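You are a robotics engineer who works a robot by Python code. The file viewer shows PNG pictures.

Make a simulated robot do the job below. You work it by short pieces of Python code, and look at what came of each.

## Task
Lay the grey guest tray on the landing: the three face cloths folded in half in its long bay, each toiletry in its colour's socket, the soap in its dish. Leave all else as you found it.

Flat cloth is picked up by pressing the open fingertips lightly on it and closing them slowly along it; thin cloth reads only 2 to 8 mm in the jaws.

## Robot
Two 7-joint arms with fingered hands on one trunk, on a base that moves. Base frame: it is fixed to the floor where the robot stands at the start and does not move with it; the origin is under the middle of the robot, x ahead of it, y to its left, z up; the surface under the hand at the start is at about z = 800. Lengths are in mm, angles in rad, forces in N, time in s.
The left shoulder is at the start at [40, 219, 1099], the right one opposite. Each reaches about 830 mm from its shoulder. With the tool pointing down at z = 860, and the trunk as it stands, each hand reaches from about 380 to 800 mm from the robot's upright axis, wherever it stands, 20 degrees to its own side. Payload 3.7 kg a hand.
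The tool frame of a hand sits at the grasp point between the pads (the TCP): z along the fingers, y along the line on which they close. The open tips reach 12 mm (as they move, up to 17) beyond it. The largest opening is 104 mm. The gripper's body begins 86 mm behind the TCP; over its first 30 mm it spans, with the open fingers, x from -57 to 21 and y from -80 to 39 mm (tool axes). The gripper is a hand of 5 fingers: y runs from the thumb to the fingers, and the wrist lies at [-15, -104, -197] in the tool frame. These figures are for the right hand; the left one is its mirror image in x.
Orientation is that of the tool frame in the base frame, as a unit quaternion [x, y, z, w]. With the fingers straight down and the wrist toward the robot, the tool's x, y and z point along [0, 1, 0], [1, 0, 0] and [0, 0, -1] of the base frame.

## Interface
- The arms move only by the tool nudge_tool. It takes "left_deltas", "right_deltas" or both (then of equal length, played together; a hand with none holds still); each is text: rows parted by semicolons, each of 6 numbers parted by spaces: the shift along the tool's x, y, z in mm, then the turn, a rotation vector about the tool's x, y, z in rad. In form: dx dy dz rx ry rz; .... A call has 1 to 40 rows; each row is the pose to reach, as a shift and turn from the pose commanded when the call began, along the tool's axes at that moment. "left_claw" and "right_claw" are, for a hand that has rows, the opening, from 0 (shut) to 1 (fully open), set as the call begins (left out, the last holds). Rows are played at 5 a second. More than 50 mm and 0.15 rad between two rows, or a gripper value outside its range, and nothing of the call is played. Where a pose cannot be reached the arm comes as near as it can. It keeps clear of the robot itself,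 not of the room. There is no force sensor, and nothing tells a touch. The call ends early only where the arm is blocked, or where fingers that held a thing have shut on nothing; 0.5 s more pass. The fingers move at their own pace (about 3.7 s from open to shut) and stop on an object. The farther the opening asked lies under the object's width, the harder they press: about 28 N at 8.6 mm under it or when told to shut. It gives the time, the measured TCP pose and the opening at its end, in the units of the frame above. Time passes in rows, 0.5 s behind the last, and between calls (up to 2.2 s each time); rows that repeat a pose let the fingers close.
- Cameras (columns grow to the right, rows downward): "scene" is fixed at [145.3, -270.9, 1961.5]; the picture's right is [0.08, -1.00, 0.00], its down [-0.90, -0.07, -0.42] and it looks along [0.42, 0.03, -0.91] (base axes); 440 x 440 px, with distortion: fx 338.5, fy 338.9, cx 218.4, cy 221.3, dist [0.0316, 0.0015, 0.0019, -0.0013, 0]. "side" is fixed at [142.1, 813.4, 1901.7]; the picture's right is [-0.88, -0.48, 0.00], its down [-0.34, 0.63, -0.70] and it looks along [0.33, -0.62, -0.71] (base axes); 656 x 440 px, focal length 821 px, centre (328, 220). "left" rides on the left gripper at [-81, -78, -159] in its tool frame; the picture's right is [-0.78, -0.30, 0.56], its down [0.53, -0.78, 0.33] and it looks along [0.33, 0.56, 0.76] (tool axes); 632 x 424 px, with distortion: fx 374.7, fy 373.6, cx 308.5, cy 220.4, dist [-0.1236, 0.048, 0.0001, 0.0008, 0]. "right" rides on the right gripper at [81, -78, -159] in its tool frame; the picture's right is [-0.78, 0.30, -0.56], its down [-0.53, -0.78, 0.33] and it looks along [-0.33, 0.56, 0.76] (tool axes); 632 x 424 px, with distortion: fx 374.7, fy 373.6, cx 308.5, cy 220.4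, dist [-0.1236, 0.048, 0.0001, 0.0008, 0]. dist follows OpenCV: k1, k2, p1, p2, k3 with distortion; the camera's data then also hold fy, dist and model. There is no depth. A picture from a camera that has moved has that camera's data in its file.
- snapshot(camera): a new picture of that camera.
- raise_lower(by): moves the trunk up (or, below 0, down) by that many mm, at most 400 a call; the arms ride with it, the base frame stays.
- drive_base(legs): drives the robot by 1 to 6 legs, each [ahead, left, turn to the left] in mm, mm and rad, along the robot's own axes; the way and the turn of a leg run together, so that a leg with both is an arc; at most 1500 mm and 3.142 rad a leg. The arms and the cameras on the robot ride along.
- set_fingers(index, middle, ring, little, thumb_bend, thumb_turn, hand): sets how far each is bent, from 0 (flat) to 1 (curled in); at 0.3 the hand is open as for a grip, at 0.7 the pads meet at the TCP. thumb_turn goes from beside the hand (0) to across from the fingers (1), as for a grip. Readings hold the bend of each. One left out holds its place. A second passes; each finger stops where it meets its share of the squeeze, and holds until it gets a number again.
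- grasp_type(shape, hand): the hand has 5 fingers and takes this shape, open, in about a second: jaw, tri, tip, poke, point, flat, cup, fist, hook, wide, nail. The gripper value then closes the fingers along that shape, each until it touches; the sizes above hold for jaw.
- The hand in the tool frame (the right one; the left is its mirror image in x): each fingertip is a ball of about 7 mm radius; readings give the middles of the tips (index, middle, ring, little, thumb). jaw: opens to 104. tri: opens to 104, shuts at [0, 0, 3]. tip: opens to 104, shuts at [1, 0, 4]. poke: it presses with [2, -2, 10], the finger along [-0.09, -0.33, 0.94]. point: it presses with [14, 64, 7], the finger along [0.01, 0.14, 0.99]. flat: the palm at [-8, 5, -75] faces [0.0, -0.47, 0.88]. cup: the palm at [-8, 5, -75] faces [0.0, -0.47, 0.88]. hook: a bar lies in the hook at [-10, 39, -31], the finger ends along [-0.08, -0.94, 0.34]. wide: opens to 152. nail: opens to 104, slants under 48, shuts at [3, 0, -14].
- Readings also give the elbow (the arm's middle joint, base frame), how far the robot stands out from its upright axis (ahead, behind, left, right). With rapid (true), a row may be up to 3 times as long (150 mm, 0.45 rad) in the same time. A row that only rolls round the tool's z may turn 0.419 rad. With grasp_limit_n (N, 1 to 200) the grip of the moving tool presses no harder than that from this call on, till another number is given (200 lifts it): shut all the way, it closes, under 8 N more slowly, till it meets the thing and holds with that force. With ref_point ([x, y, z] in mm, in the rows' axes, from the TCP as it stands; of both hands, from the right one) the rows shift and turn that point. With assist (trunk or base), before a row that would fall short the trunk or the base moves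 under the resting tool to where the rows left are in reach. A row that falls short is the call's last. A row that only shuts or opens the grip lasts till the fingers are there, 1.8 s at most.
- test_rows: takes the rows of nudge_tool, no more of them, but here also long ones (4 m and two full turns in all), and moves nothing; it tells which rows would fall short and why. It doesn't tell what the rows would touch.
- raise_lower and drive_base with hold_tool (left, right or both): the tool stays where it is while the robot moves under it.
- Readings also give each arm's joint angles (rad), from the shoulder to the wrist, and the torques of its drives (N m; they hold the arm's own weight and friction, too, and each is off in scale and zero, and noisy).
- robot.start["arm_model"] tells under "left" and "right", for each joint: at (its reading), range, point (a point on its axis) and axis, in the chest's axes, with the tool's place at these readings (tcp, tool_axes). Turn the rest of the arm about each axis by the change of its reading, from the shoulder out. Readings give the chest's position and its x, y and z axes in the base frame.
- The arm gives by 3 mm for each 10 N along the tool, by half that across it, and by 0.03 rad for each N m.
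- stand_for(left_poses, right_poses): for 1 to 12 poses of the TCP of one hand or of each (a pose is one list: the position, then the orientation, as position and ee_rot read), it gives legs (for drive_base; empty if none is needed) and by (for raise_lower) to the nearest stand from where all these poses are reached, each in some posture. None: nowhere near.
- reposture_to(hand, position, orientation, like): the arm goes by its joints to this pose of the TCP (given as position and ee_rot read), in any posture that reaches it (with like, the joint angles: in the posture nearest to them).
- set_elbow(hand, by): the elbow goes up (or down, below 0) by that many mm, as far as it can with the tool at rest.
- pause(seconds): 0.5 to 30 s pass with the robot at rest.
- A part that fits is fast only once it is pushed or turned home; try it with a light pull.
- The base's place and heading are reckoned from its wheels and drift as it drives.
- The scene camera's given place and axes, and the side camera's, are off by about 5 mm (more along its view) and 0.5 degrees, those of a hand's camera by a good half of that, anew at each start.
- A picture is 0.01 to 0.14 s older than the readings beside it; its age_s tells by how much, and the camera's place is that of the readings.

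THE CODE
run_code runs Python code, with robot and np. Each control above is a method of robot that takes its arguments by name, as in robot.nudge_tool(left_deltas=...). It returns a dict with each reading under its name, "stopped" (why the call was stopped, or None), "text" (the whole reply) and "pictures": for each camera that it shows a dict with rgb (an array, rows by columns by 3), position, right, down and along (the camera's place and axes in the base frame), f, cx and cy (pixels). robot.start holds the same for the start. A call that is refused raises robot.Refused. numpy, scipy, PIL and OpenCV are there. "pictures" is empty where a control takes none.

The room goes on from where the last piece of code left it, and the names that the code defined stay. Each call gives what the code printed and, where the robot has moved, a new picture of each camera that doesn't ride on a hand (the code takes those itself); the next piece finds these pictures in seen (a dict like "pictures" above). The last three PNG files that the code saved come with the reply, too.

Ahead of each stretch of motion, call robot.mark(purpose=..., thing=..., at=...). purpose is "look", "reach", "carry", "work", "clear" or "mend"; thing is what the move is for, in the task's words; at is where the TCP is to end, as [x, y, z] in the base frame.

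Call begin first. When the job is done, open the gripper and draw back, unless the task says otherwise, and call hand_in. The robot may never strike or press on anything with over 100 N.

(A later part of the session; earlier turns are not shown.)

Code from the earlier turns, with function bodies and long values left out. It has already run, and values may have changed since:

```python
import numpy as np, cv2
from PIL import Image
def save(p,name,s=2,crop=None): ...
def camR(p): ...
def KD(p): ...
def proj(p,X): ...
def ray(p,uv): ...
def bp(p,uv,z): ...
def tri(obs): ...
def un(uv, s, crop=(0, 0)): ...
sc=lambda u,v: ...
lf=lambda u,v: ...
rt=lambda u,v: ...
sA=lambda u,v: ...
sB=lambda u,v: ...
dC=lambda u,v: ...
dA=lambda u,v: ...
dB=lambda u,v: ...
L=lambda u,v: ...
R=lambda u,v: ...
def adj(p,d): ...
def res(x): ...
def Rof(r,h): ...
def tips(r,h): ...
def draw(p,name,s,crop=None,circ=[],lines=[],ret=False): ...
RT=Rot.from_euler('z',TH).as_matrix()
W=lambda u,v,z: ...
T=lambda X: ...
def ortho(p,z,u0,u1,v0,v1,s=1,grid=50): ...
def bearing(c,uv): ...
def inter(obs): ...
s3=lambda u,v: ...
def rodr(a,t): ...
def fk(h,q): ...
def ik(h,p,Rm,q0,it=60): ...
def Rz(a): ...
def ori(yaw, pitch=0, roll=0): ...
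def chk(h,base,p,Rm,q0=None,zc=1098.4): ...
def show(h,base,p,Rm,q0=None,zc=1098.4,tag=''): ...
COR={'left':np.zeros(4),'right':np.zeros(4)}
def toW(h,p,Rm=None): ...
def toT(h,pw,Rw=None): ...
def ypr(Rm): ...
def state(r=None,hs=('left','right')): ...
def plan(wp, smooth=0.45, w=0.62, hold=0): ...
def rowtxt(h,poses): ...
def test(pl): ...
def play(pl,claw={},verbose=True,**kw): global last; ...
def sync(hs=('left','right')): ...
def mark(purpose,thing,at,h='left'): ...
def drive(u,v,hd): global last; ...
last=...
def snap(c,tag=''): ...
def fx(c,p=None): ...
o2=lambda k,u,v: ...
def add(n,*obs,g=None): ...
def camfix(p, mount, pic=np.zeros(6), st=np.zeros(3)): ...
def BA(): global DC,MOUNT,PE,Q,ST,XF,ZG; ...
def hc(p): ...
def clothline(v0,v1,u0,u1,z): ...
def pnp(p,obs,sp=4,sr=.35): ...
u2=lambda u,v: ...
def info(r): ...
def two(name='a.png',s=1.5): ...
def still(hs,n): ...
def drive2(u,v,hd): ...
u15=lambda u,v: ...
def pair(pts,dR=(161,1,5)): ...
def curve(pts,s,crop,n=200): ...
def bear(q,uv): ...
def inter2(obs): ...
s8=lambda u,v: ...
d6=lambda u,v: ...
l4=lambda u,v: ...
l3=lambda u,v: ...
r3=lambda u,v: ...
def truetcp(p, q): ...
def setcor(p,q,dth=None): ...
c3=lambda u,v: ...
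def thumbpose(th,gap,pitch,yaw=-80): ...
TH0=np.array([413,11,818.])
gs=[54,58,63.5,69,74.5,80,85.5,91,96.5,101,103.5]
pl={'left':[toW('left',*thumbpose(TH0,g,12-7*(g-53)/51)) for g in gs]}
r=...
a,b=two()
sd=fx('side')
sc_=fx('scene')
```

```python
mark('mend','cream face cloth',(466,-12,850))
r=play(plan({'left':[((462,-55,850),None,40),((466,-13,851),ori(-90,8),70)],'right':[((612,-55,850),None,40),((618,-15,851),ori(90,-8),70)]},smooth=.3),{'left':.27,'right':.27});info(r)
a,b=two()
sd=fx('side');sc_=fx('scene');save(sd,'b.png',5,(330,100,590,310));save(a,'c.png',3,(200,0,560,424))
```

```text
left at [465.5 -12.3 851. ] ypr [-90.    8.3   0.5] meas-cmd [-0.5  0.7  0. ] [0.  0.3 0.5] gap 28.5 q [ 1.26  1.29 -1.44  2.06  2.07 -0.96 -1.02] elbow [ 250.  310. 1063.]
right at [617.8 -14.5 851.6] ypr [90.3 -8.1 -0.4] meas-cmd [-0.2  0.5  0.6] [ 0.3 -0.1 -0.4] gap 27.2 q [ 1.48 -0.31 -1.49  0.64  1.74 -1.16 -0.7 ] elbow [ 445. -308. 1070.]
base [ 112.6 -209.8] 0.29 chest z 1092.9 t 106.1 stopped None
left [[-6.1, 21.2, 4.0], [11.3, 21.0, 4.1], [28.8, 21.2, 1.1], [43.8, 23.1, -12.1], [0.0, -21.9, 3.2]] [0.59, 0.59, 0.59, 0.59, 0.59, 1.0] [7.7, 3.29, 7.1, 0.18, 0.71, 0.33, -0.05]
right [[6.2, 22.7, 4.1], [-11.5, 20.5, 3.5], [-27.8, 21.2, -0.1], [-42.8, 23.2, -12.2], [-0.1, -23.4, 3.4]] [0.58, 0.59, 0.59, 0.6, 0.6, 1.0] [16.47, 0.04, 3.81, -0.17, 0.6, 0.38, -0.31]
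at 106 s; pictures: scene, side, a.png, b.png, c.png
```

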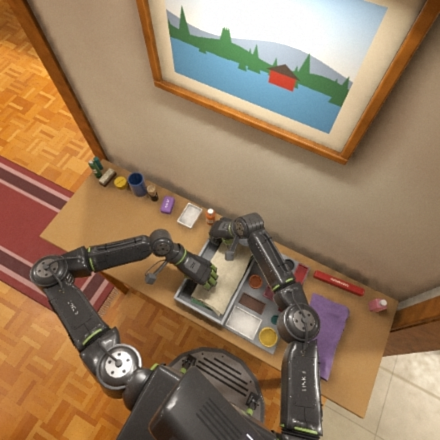

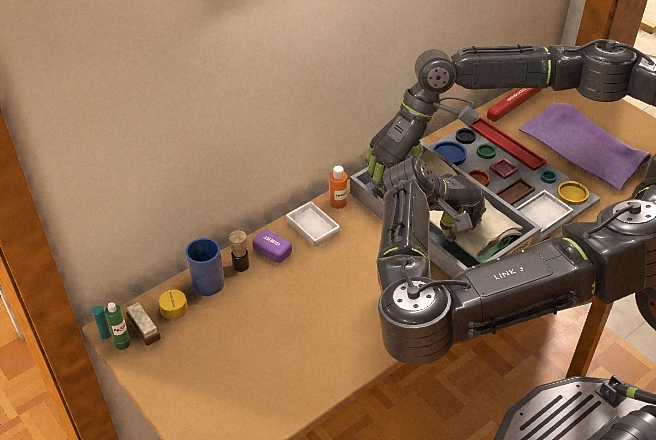

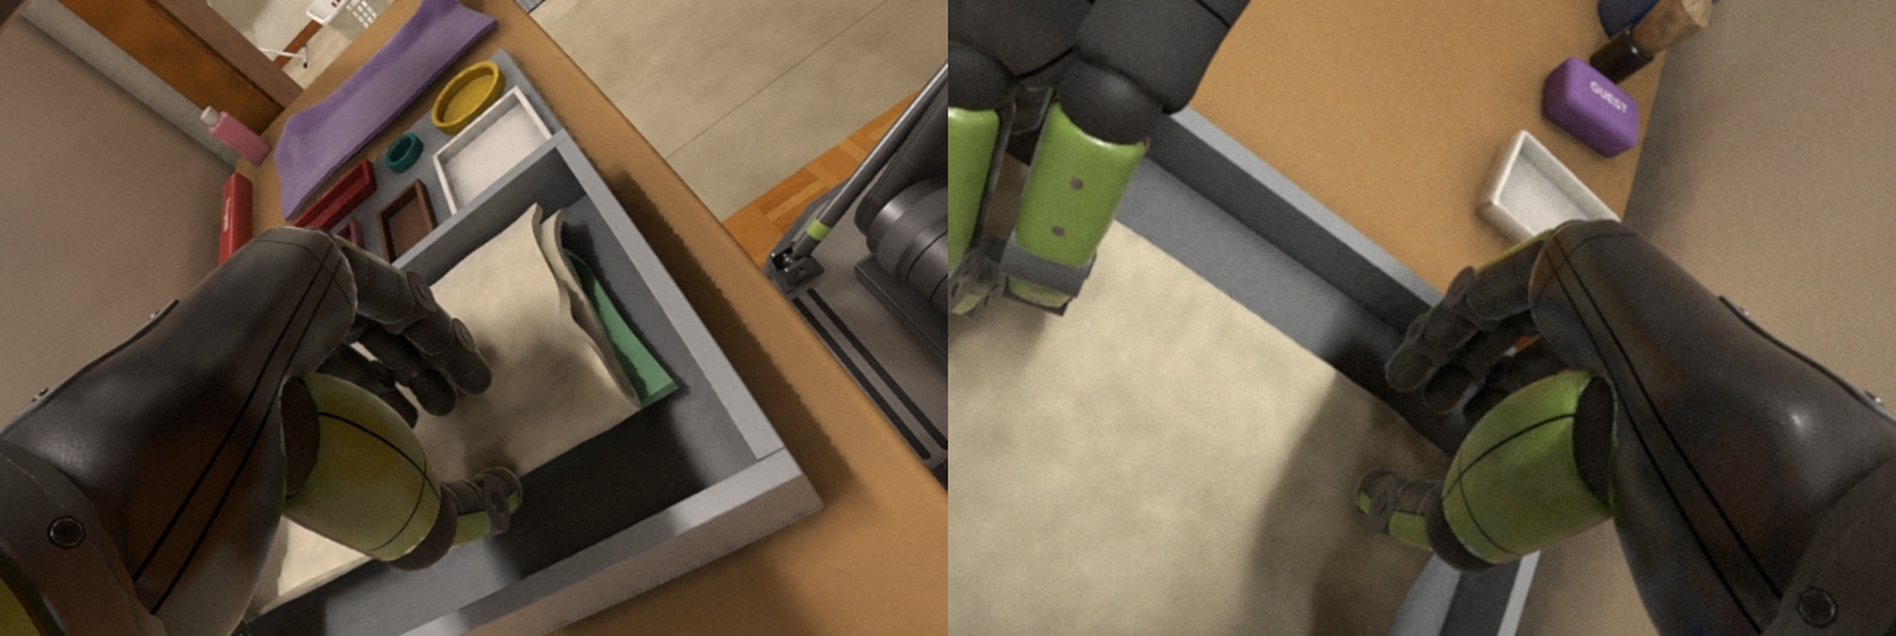

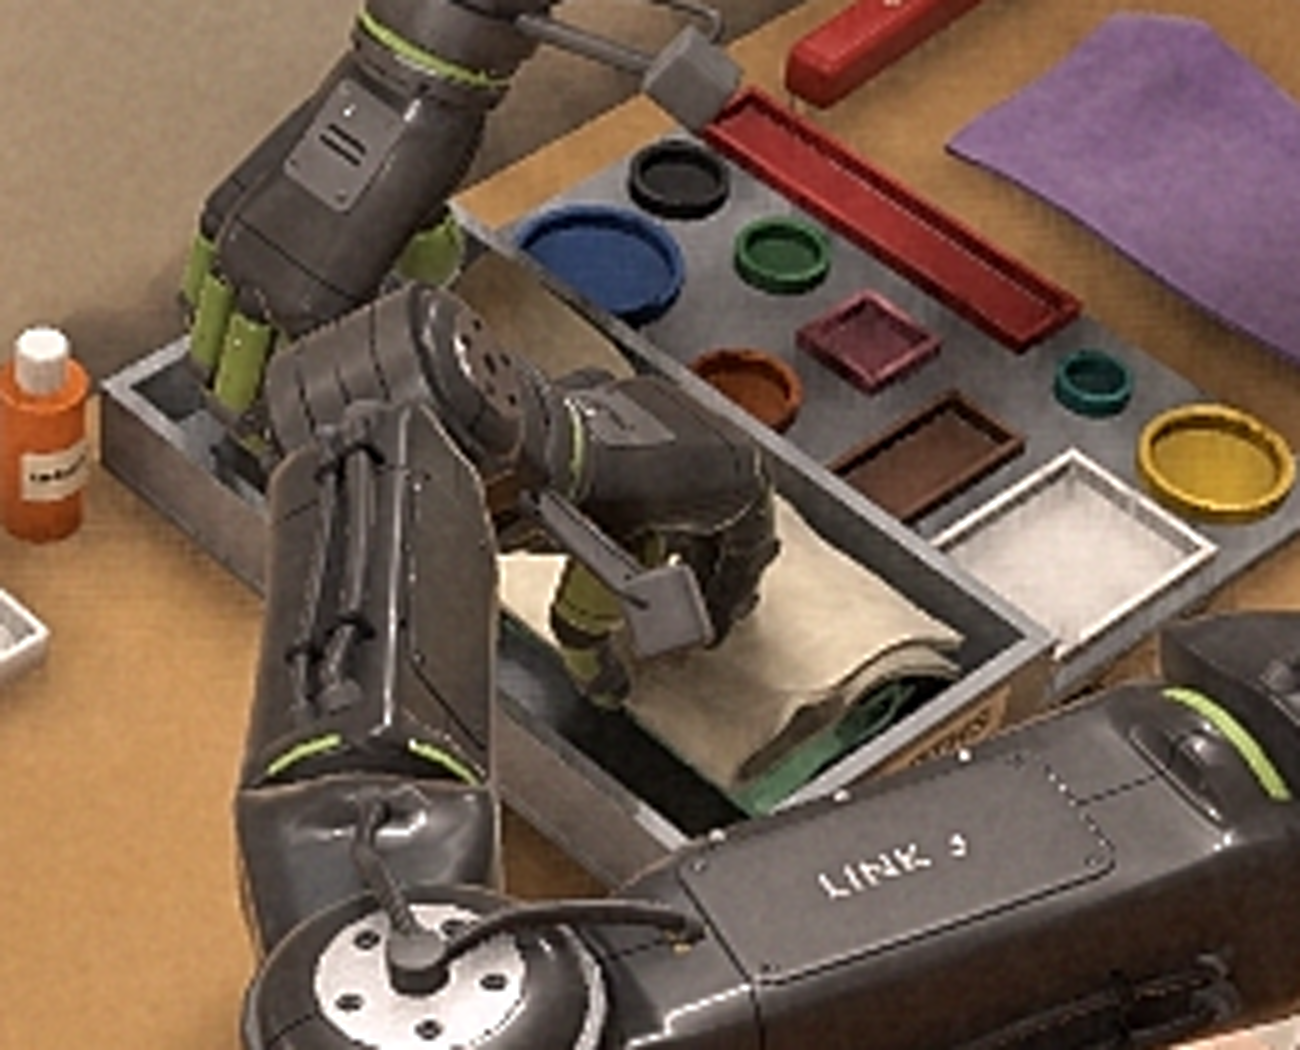

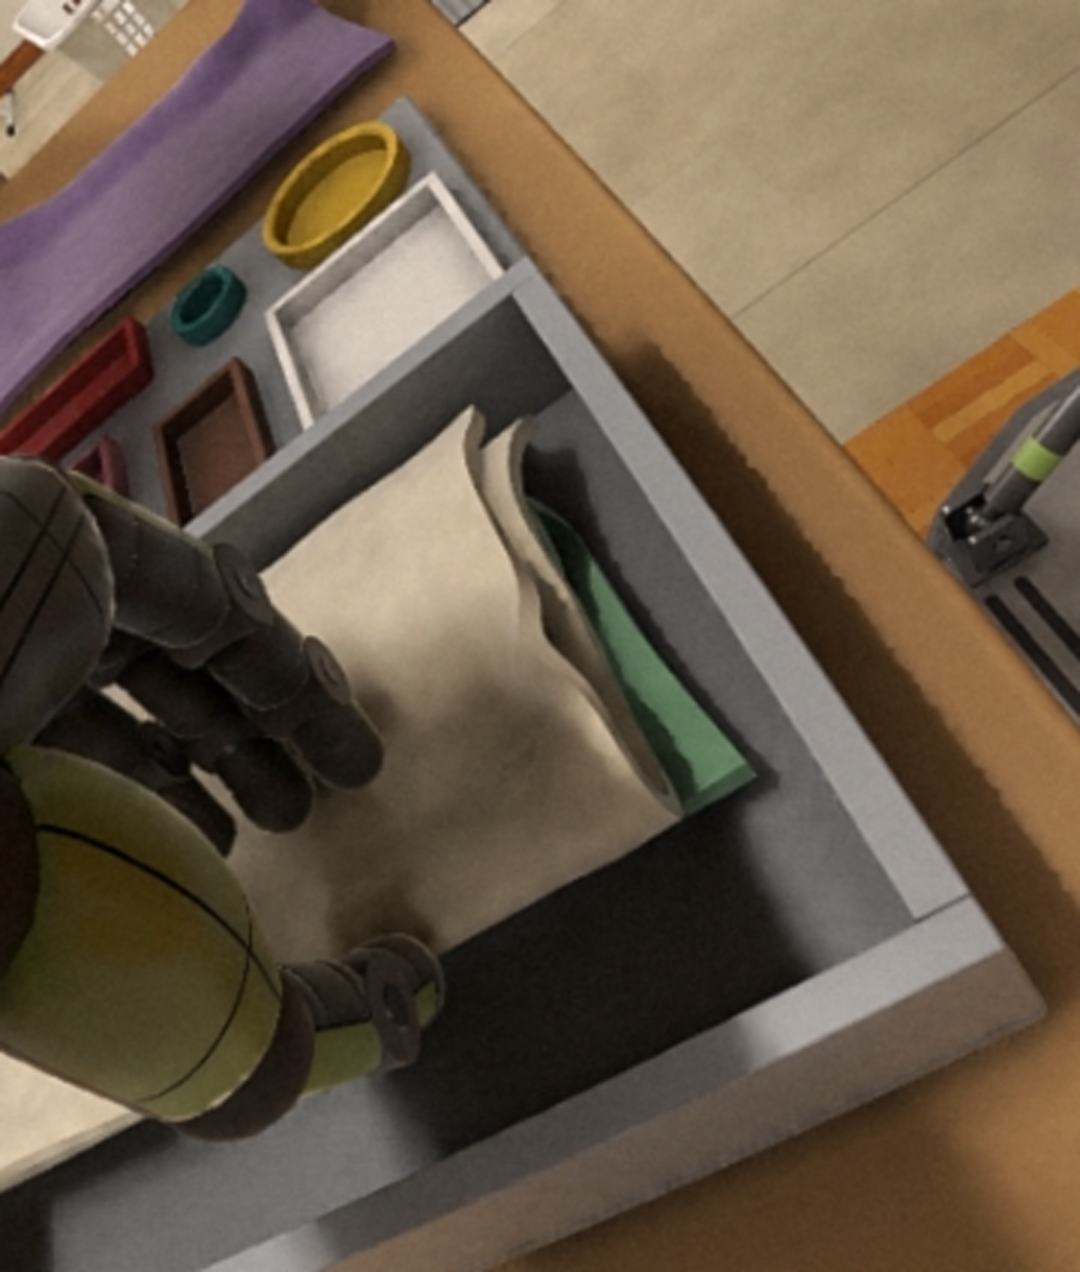

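```python
c3=lambda u,v:un((u,v),3,(200,0))
ql,dl=pnp(a,[('bNL',c3(1003,946)),('bNR',c3(528,256)),('swNR',c3(433,170)),('swFR',c3(265,311)),('sbNR',c3(238,357)),('steal',c3(203,299)),('syellow',c3(332,187)),('srNR',c3(133,316)),('sbFR',c3(153,428))],sp=8,sr=.8)
print(truetcp(a,ql)[0],toT('left',last['left_position']))
qr,dr=pnp(b,[('dNL',u15(1522,128)),('dNR',u15(1490,203)),('soaptop',u15(1607,95))],sp=8,sr=.8)
print(truetcp(b,qr)[0],toT('right',last['right_position']))
def qcor(p,yawfix=0):
    # camera of a hand picture under the current COR
    h=p['cam'];q=hc(p);c=COR[h];A=Rz(-c[3]);q['position']=RT@toT(h,q['position'])
    for k in ['right','down','along']:q[k]=A@q[k]
    return q
Image.fromarray(np.hstack([ortho(ql,822,380,700,-135,50,2.5,25),ortho(qcor(b),826,380,700,-135,50,2.5,25),ortho(sc_,822,380,700,-135,50,2.5,25),ortho(sd,822,380,700,-135,50,2.5,25)])).save('a.png')
```

```text
true - told (table axes) [-0.8 -4.9  0.9] [-0.12 -0.59 -1.4 ] res [-0.1  0.1  0.4 -0.6  0.2  0.3 -0.5  1.6  0.7 -0.5 -0.9  1.3 -0.4 -0.  -0.  -0.6  0.4 -0.5] sd [0.3 0.6 2. ]
[462.75 -13.27 850.07] [465.54 -12.25 851.03]
true - told (table axes) [  3.  -11.3  -4. ] [ 0.22 -0.33 -0.7 ] res [-0.3  0.7 -0.1 -0.3  0.4 -0.1] sd [3.1 2.6 5. ]
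[619.23 -13.96 851.06] [617.82 -14.51 851.6 ]
at 106 s; pictures: a.png
```

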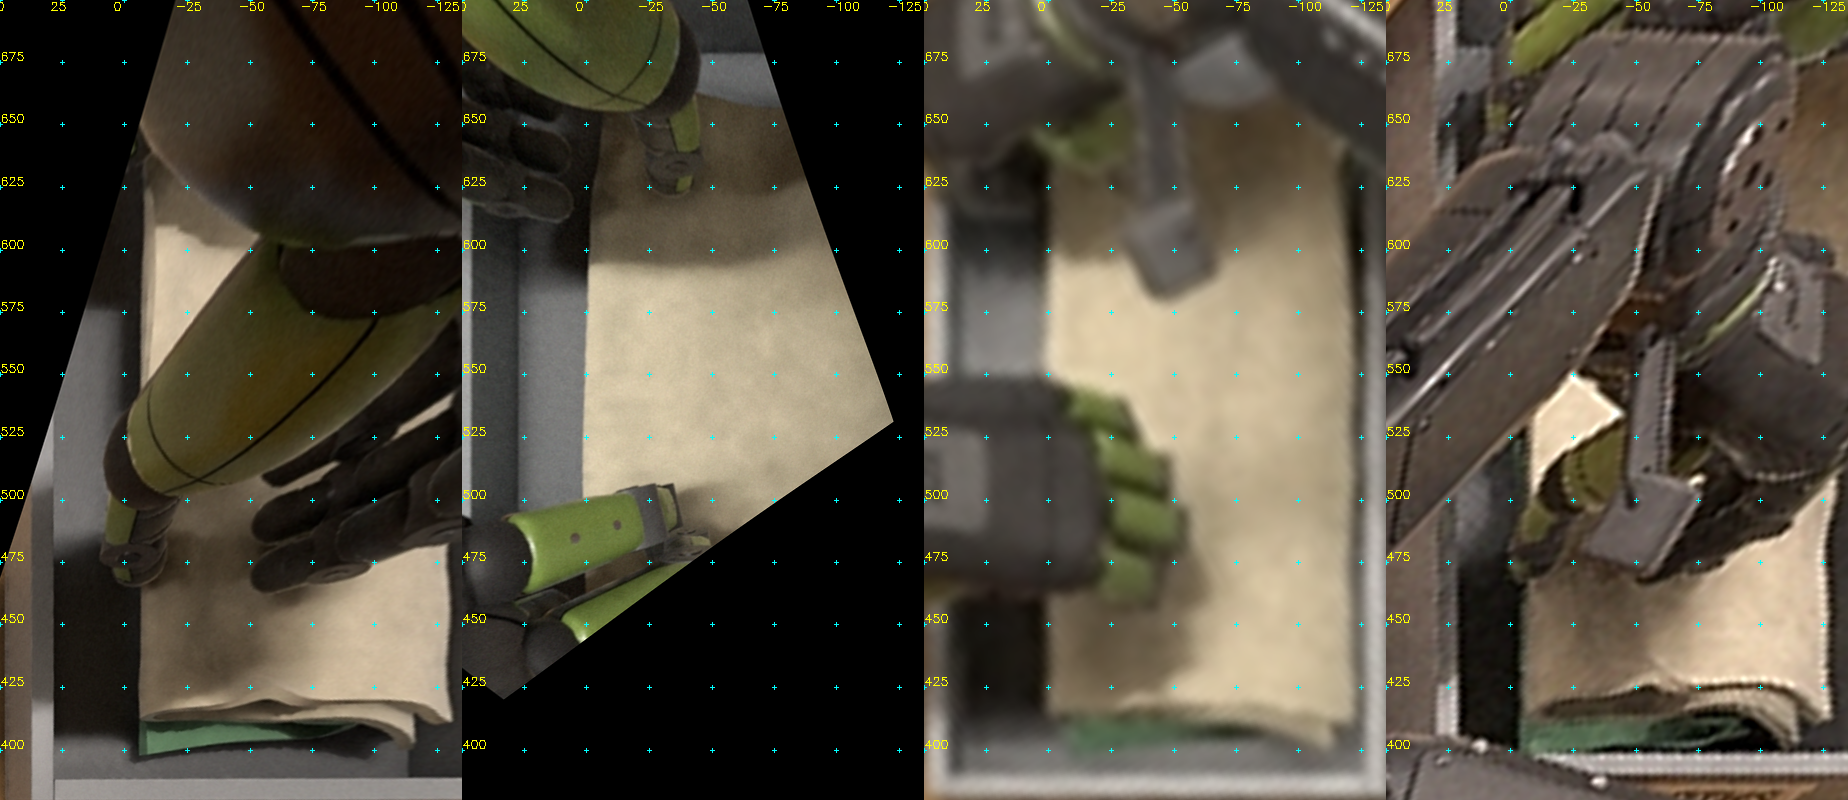

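```python
mark('mend','cream face cloth',(466,-14,830))
r=play(plan({'left':[((466,-13.5,830.3),ori(-90,8),35)],'right':[((618,-15,829.5),ori(90,-5),35)]},smooth=.3));info(r)
r=play(still(['left','right'],8),{'left':0,'right':0});info(r)
a,b=two()
save(a,'c.png',3,(200,0,560,424))
```

```text
left at [465.5 -13.2 831.1] ypr [-90.    8.3   0.4] meas-cmd [-0.5  0.3  0.8] [0.  0.3 0.4] gap 28.5 q [ 1.22  1.27 -1.45  2.04  2.05 -0.92 -1.06] elbow [ 253.  309. 1057.]
right at [617.7 -14.1 831.3] ypr [90.2 -5.2 -0.6] meas-cmd [-0.3  0.9  1.8] [ 0.2 -0.2 -0.6] gap 26.8 q [ 1.43 -0.28 -1.48  0.69  1.73 -1.1  -0.71] elbow [ 448. -320. 1053.]
base [ 112.6 -209.8] 0.29 chest z 1092.8 t 107.5 stopped None
left [[-6.1, 21.2, 4.0], [11.3, 21.0, 4.1], [28.8, 21.2, 1.1], [43.8, 23.1, -12.1], [0.0, -21.9, 3.2]] [0.59, 0.59, 0.59, 0.59, 0.59, 1.0] [7.47, 3.92, 5.92, 0.27, 0.49, 0.37, -0.05]
right [[6.2, 22.7, 4.1], [-11.5, 20.2, 3.7], [-27.8, 21.2, -0.1], [-42.8, 23.2, -12.2], [0.2, -21.4, 2.8]] [0.58, 0.6, 0.59, 0.6, 0.6, 1.0] [13.8, -0.62, 3.21, 1.21, 0.53, 0.48, -0.16]
left at [466.6 -12.6 832.1] ypr [-90.    8.3   0.7] meas-cmd [0.6 0.9 1.8] [0.  0.3 0.7] gap 0.0 q [ 1.22  1.27 -1.45  2.04  2.05 -0.92 -1.06] elbow [ 253.  309. 1057.]
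right at [618.1 -13.6 830.5] ypr [90.2 -5.4 -0.4] meas-cmd [0.1 1.4 1. ] [ 0.2 -0.4 -0.4] gap 0.0 q [ 1.43 -0.28 -1.48  0.68  1.73 -1.1  -0.72] elbow [ 447. -318. 1053.]
base [ 112.7 -209.8] 0.29 chest z 1092.7 t 110.6 stopped None
left [[-5.8, 3.7, 5.3], [12.5, 3.5, 4.1], [28.4, 0.0, 0.6], [43.4, 2.3, -11.1], [0.6, -8.7, 3.2]] [0.69, 0.71, 0.71, 0.72, 0.7, 1.0] [6.72, 3.59, 5.33, 1.03, 0.35, -0.01, 0.04]
right [[6.9, 2.5, 4.0], [-8.9, 3.7, 3.9], [-27.6, -1.1, 0.3], [-42.7, 1.8, -12.5], [0.9, -10.9, 3.0]] [0.7, 0.71, 0.72, 0.72, 0.68, 1.0] [15.17, 0.1, 3.23, 0.46, 0.51, 0.29, -0.28]
at 111 s; pictures: scene, side, a.png, c.png
```

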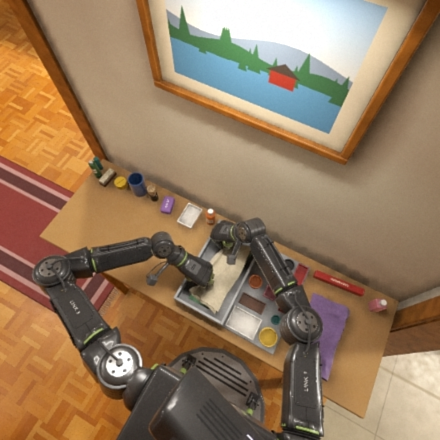

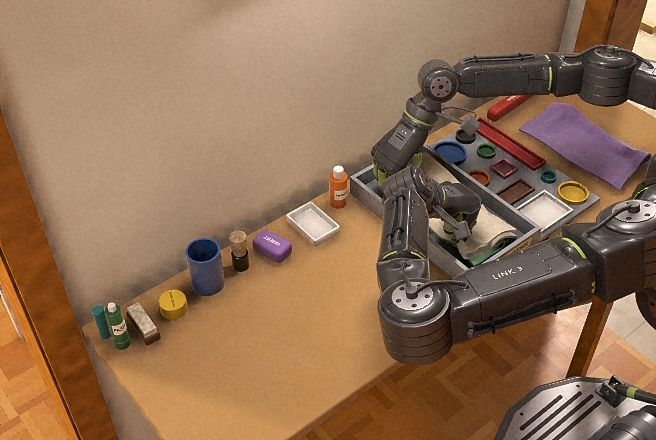

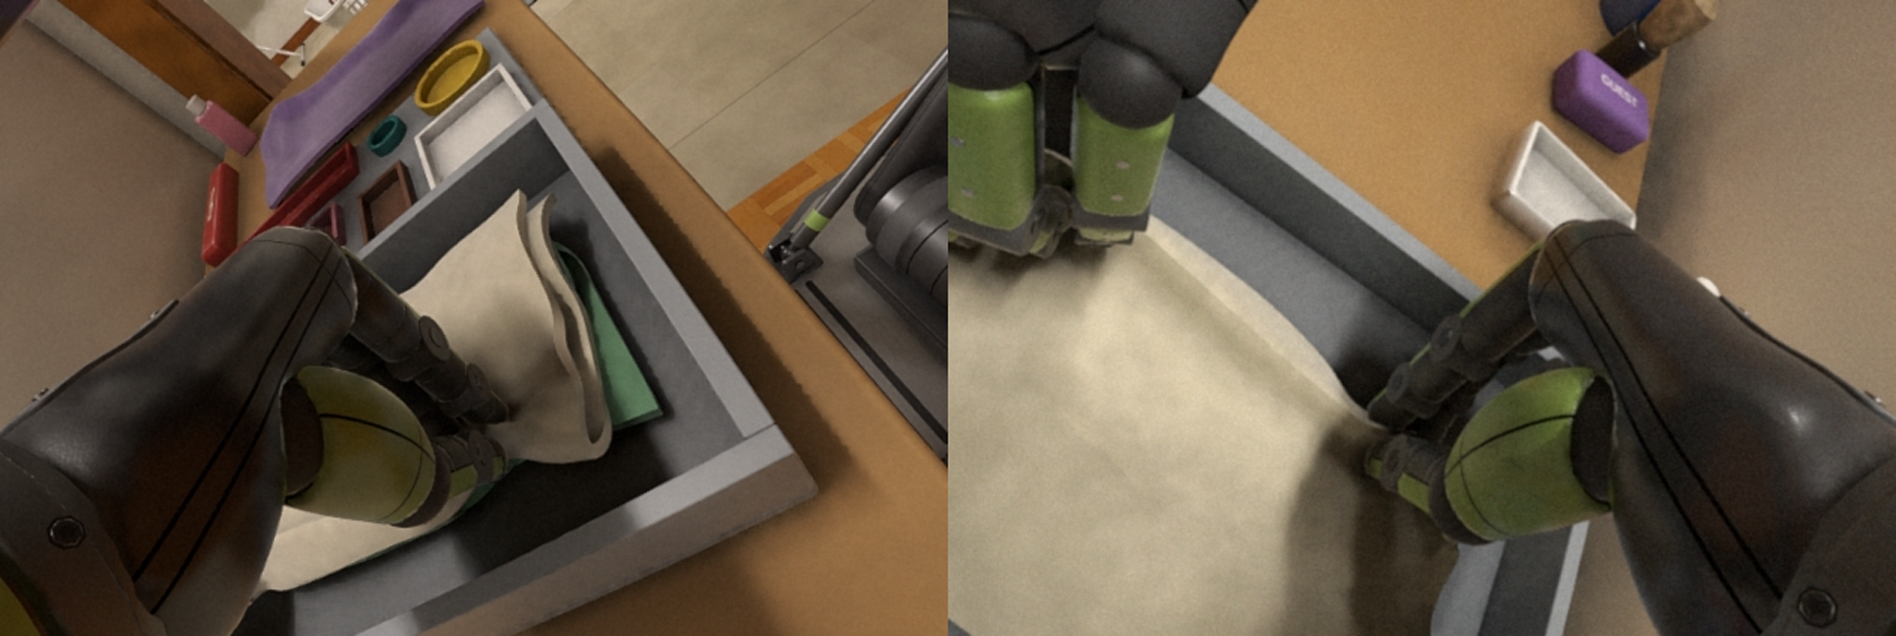

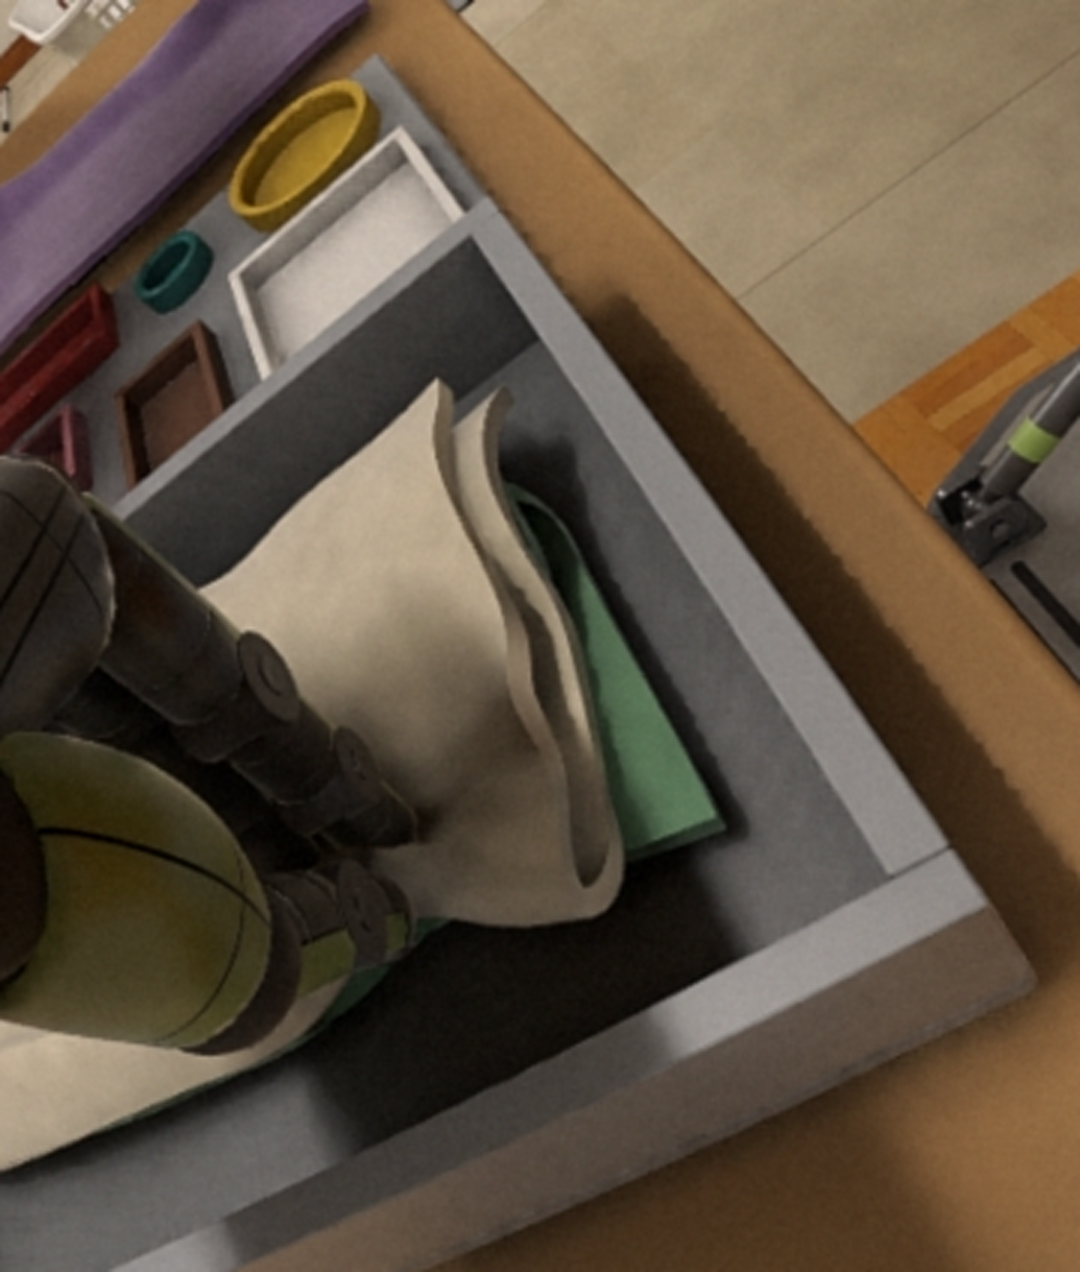

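```python
mark('mend','cream face cloth',(466,-35,875))
r=play(plan({'left':[((466,-16,845),None,30),((466,-35,875),ori(-90,0),60)],'right':[((618,-17,845),None,30),((618,-37,875),ori(90,0),60)]},smooth=.3));info(r)
a,b=two()
sd=fx('side');save(sd,'b.png',5,(330,100,590,310))
```

```text
left at [465.  -34.  875.5] ypr [-90.2   0.4   0.5] meas-cmd [-1.   1.   0.5] [-0.2  0.4  0.5] gap 0.0 q [ 1.37  1.18 -1.42  2.13  1.9  -1.06 -0.73] elbow [ 284.  297. 1070.]
right at [617.5 -35.7 875.6] ypr [90.4 -0.3 -0.1] meas-cmd [-0.5  1.3  0.6] [ 0.4 -0.3 -0.1] gap 0.0 q [ 1.48 -0.12 -1.45  0.91  1.79 -1.08 -0.65] elbow [ 463. -369. 1067.]
base [ 112.6 -209.8] 0.29 chest z 1093.0 t 112.7 stopped None
left [[-5.8, 3.7, 5.3], [11.9, 2.7, 4.1], [28.4, 0.0, 0.6], [43.4, 2.3, -11.1], [0.6, -8.7, 3.2]] [0.69, 0.71, 0.71, 0.72, 0.7, 1.0] [8.67, 2.52, 7.19, 0.04, 0.48, 0.57, 0.0]
right [[6.9, 2.5, 4.0], [-8.1, 4.6, 3.9], [-27.6, -1.1, 0.3], [-42.7, 1.8, -12.5], [0.9, -10.9, 3.0]] [0.7, 0.71, 0.72, 0.72, 0.68, 1.0] [16.11, 0.88, 5.05, 0.56, 0.6, 0.46, -0.3]
at 113 s; pictures: scene, side, a.png, b.png
```

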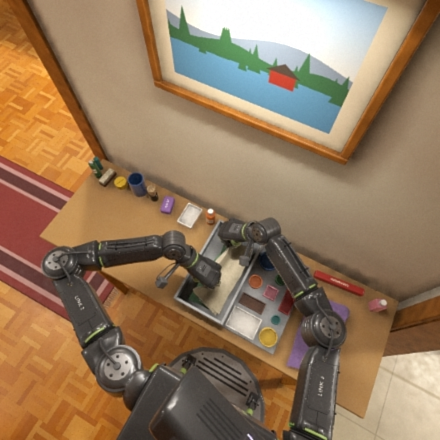

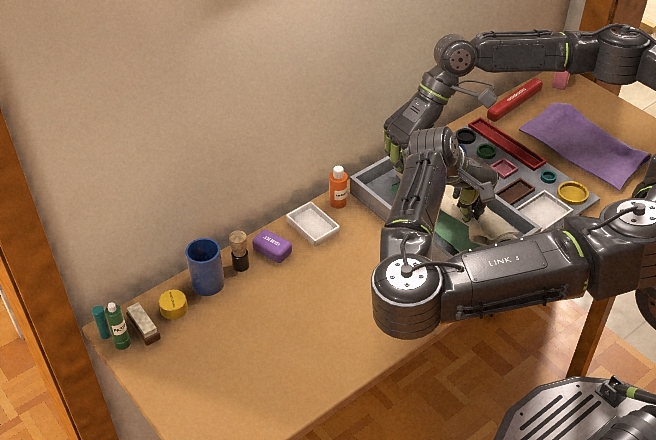

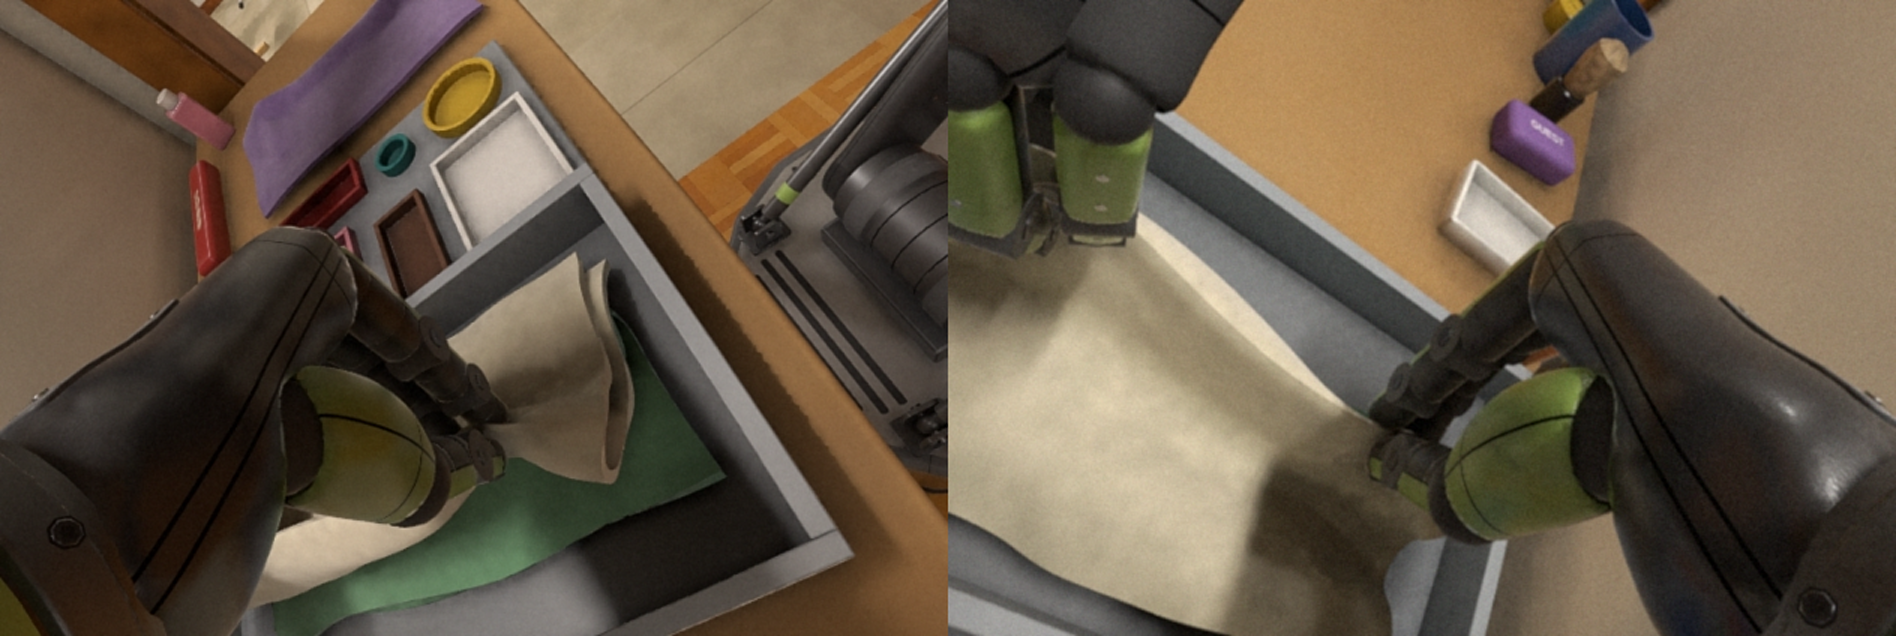

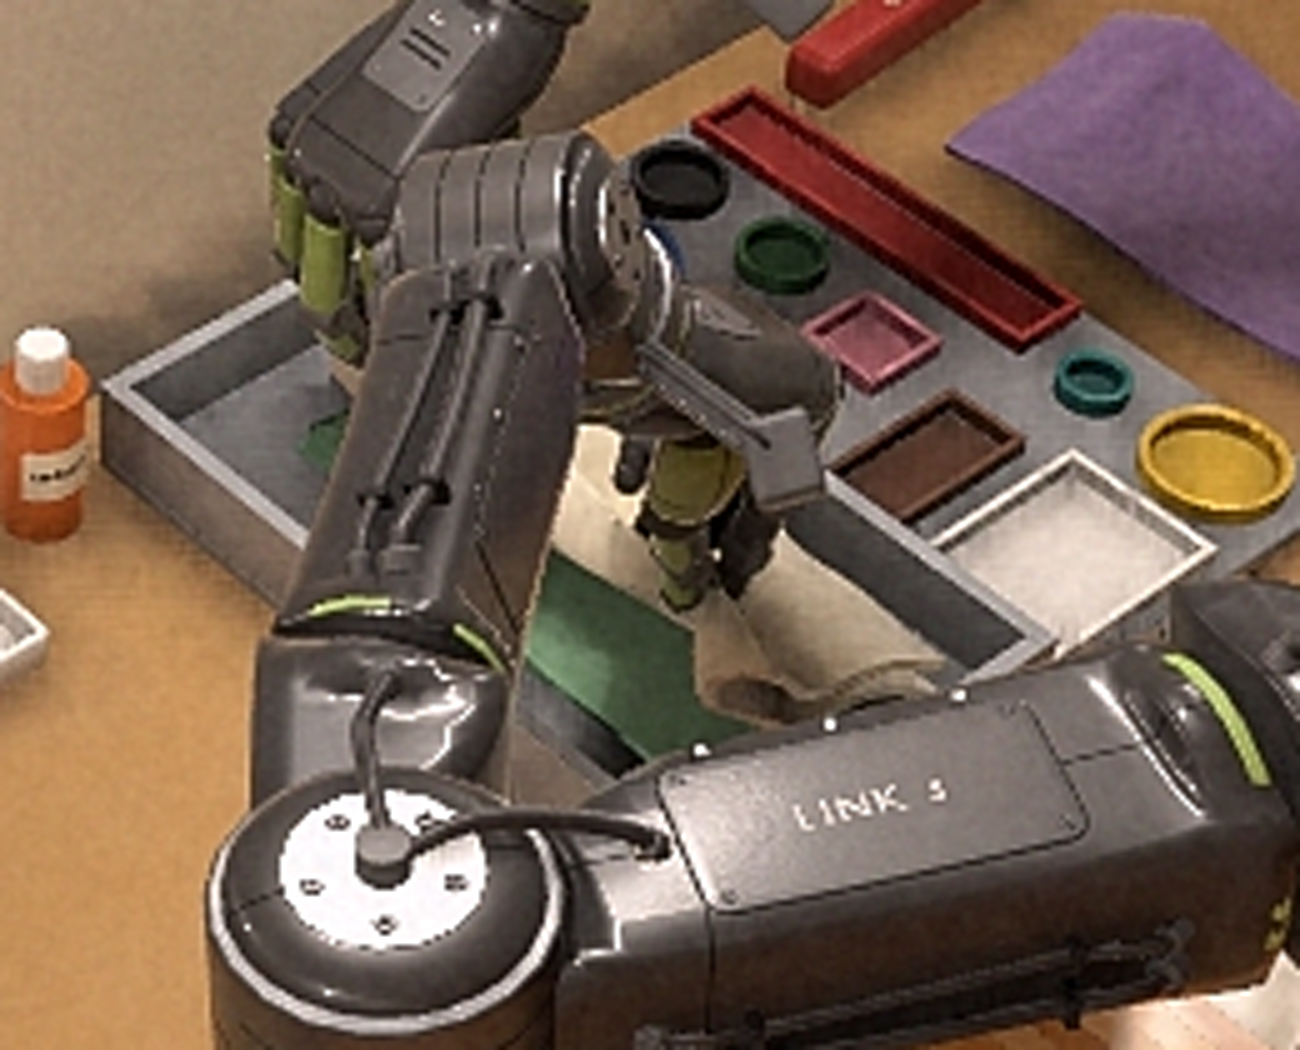

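```python
mark('mend','cream face cloth',(466,-215,965))
r=play(plan(pair([((466,-90,915),90),((466,-150,945),100),((466,-215,965),120)],dR=(152,-2,0))));info(r)
a,b=two()
sd=fx('side');sc_=fx('scene');save(sd,'b.png',5,(330,60,610,310));save(sc_,'c.png',7,(160,200,310,350))
```

```text
left at [ 464.7 -213.9  966.7] ypr [-89.9   0.3   0.2] meas-cmd [-1.3  1.1  1.7] [0.1 0.3 0.2] gap 0.0 q [ 1.63  0.61 -1.4   2.04  1.78 -1.08 -0.13] elbow [ 417.  179. 1114.]
right at [ 617.9 -216.1  965.3] ypr [90.4 -0.1 -0.6] meas-cmd [-0.1  0.9  0.3] [ 0.4 -0.1 -0.6] gap 0.0 q [ 1.58  0.4  -1.35  1.35  1.91 -1.27 -0.65] elbow [ 452. -530. 1103.]
base [ 112.6 -209.8] 0.29 chest z 1094.0 t 116.8 stopped None
left [[-5.8, 3.7, 5.3], [11.9, 2.7, 4.1], [28.4, 0.0, 0.6], [43.4, 2.3, -11.1], [0.6, -8.7, 3.2]] [0.69, 0.71, 0.71, 0.72, 0.7, 1.0] [11.99, 0.96, 7.29, -0.62, 0.16, 0.63, -0.06]
right [[6.9, 2.5, 4.0], [-8.1, 4.6, 3.9], [-27.6, -1.1, 0.3], [-42.7, 1.8, -12.5], [0.9, -10.9, 3.0]] [0.7, 0.7, 0.72, 0.72, 0.68, 1.0] [16.27, 1.1, 6.09, 0.53, 0.45, 0.61, -0.28]
at 117 s; pictures: scene, side, a.png, b.png, c.png
```

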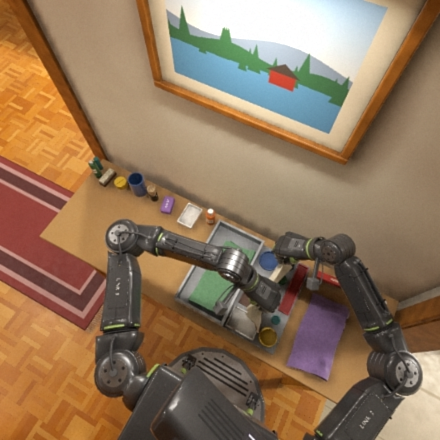

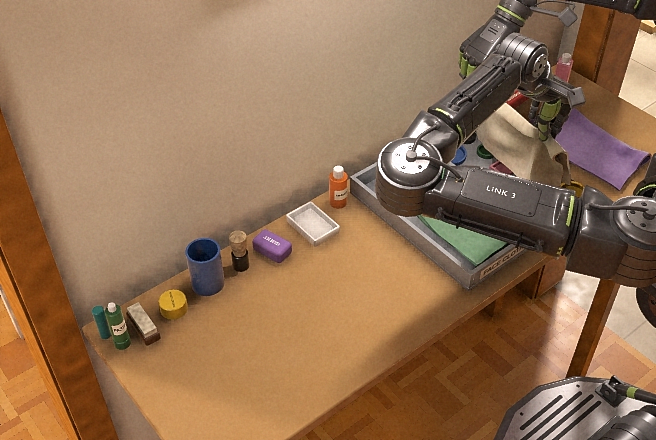

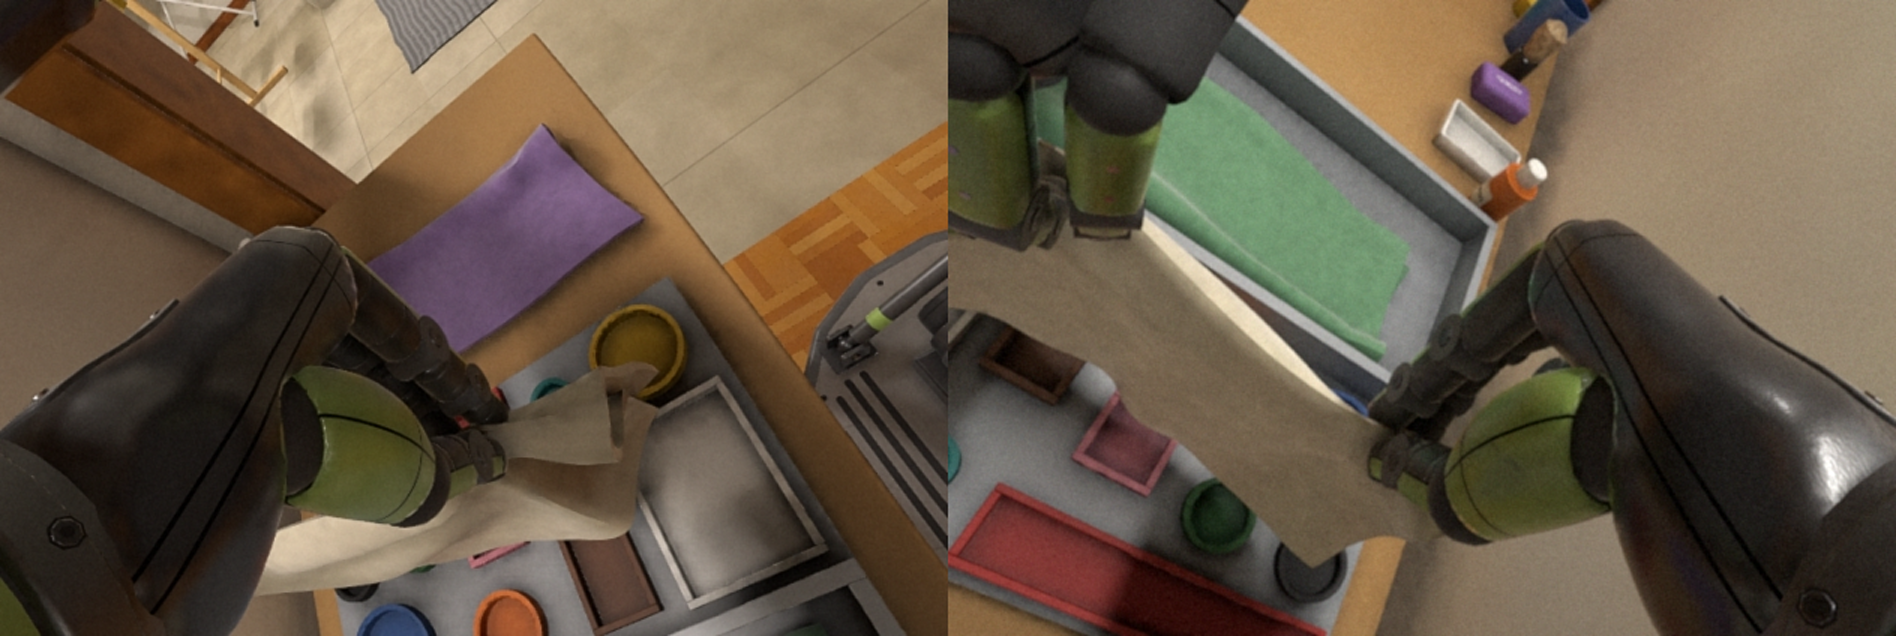

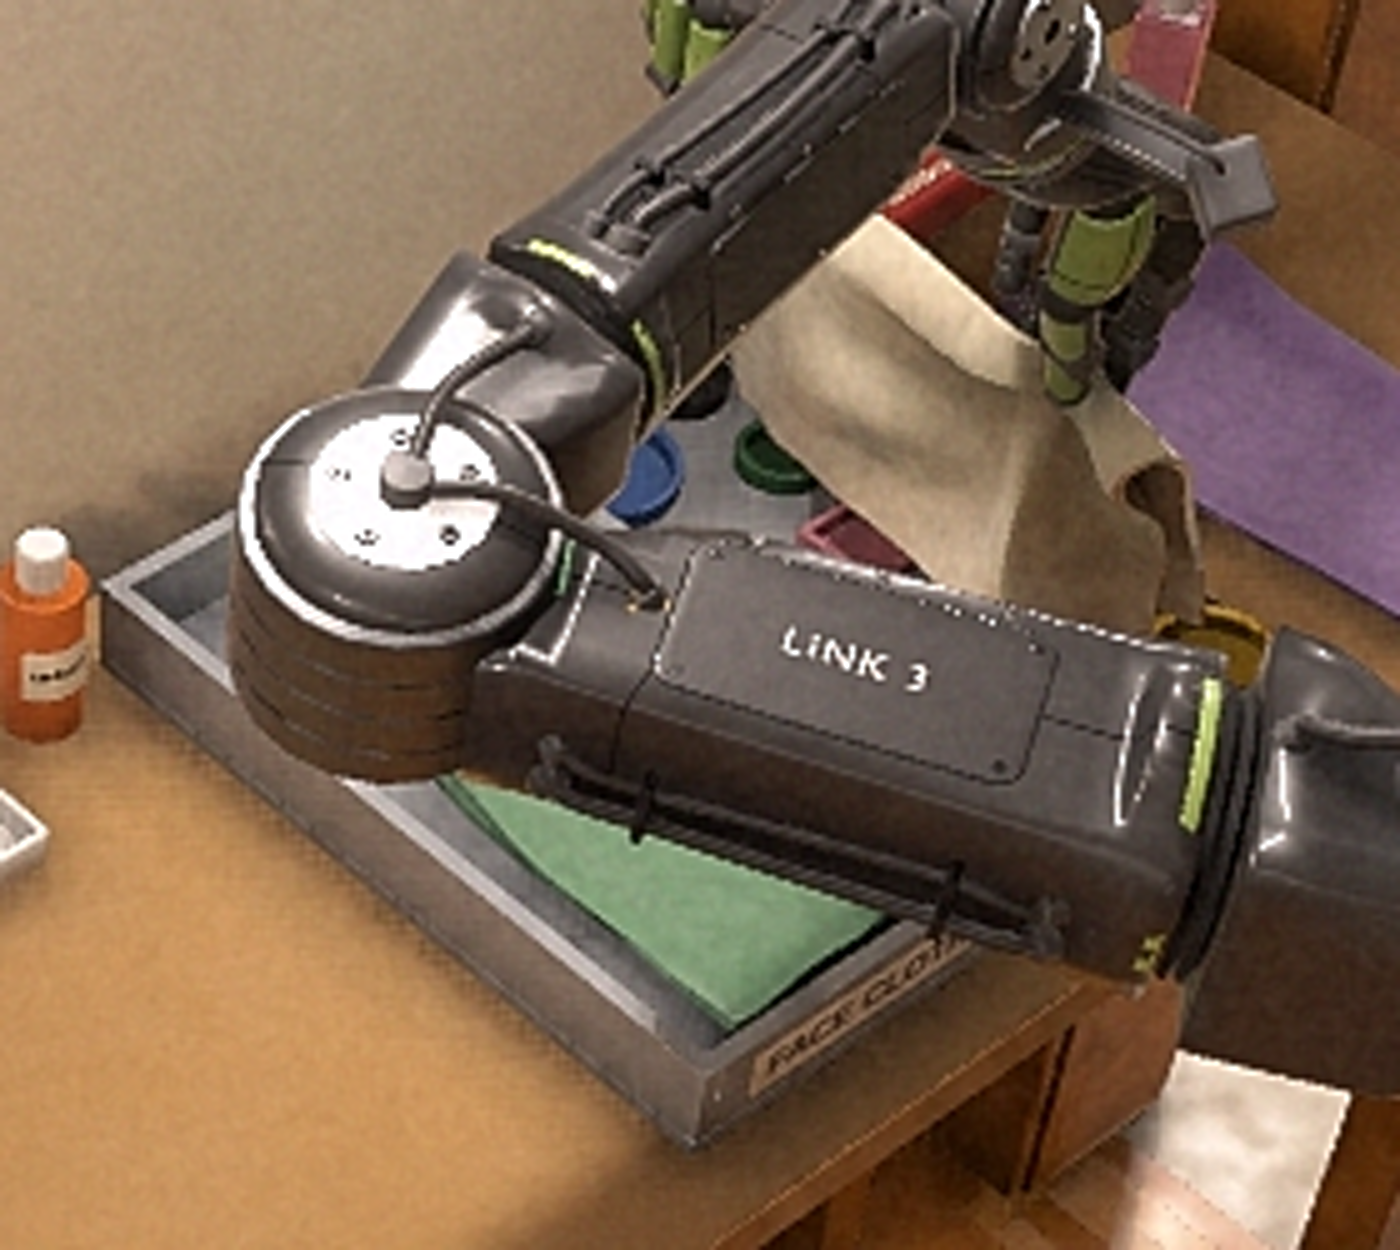

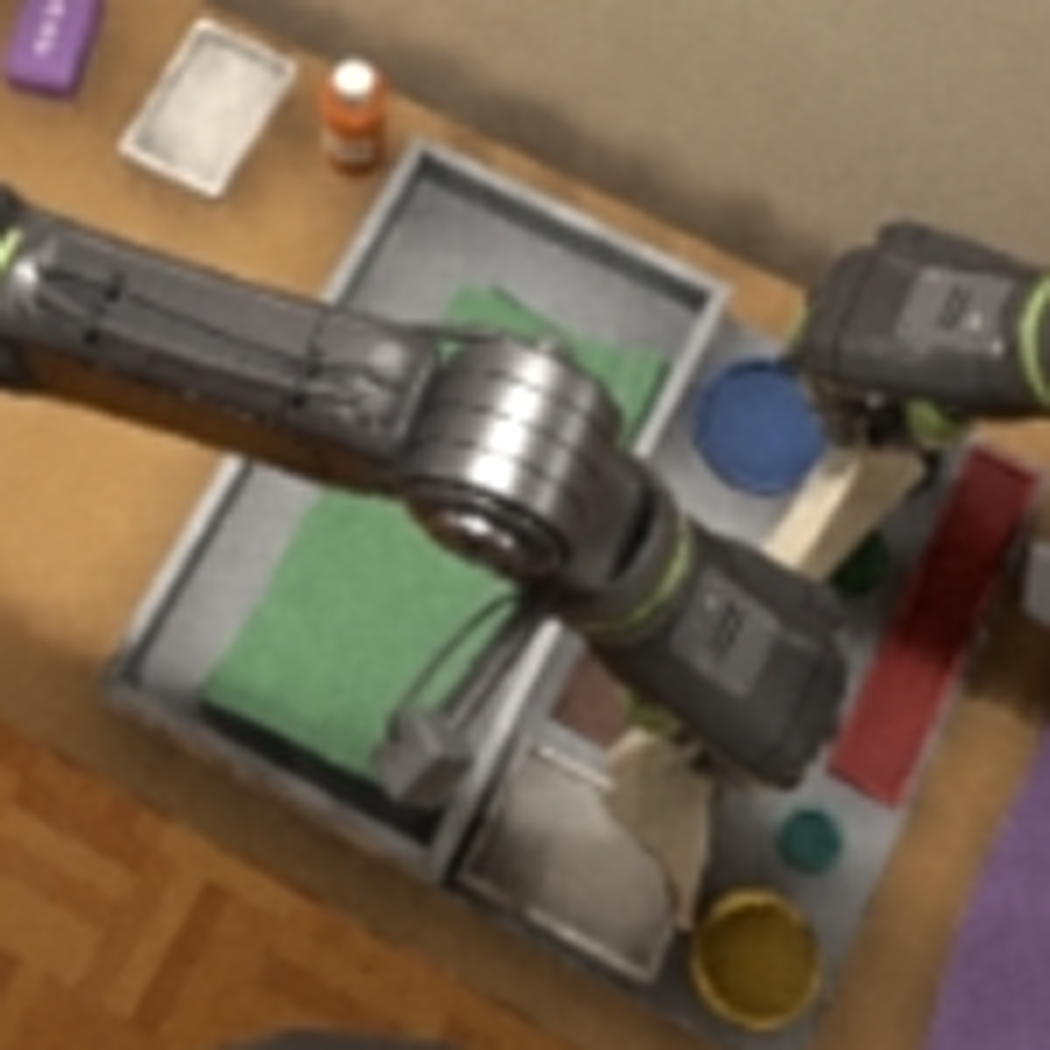

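```python
qr,dr=pnp(b,[('orangecap',u15(1540,171)),('dNL',u15(1458,99)),('sgreen',u15(1218,516)),('spFR',u15(1147,494)),('spNR',u15(1073,456)),('srNL',u15(999,484)),('bFL',u15(1497,222))],sp=8,sr=.8)
Image.fromarray(np.hstack([ortho(qr,815,380,700,-135,50,3,25),ortho(qr,830,380,700,-135,50,3,25),ortho(sc_,822,380,700,-135,50,3,25)])).save('a.png')
save(b,'b.png',4,(40,0,380,400));save(a,'c.png',4,(150,190,520,424))
```

```text
true - told (table axes) [-3.  -9.7 -1.3] [-0.26 -0.38 -0.89] res [-0.9 -0.4 -0.  -0.2  1.2 -0.5 -0.6  2.5 -1.5  0.3  0.6 -1.7  1.1  2.3] sd [1.6 1.  2.3]
at 117 s; pictures: a.png, b.png, c.png
```

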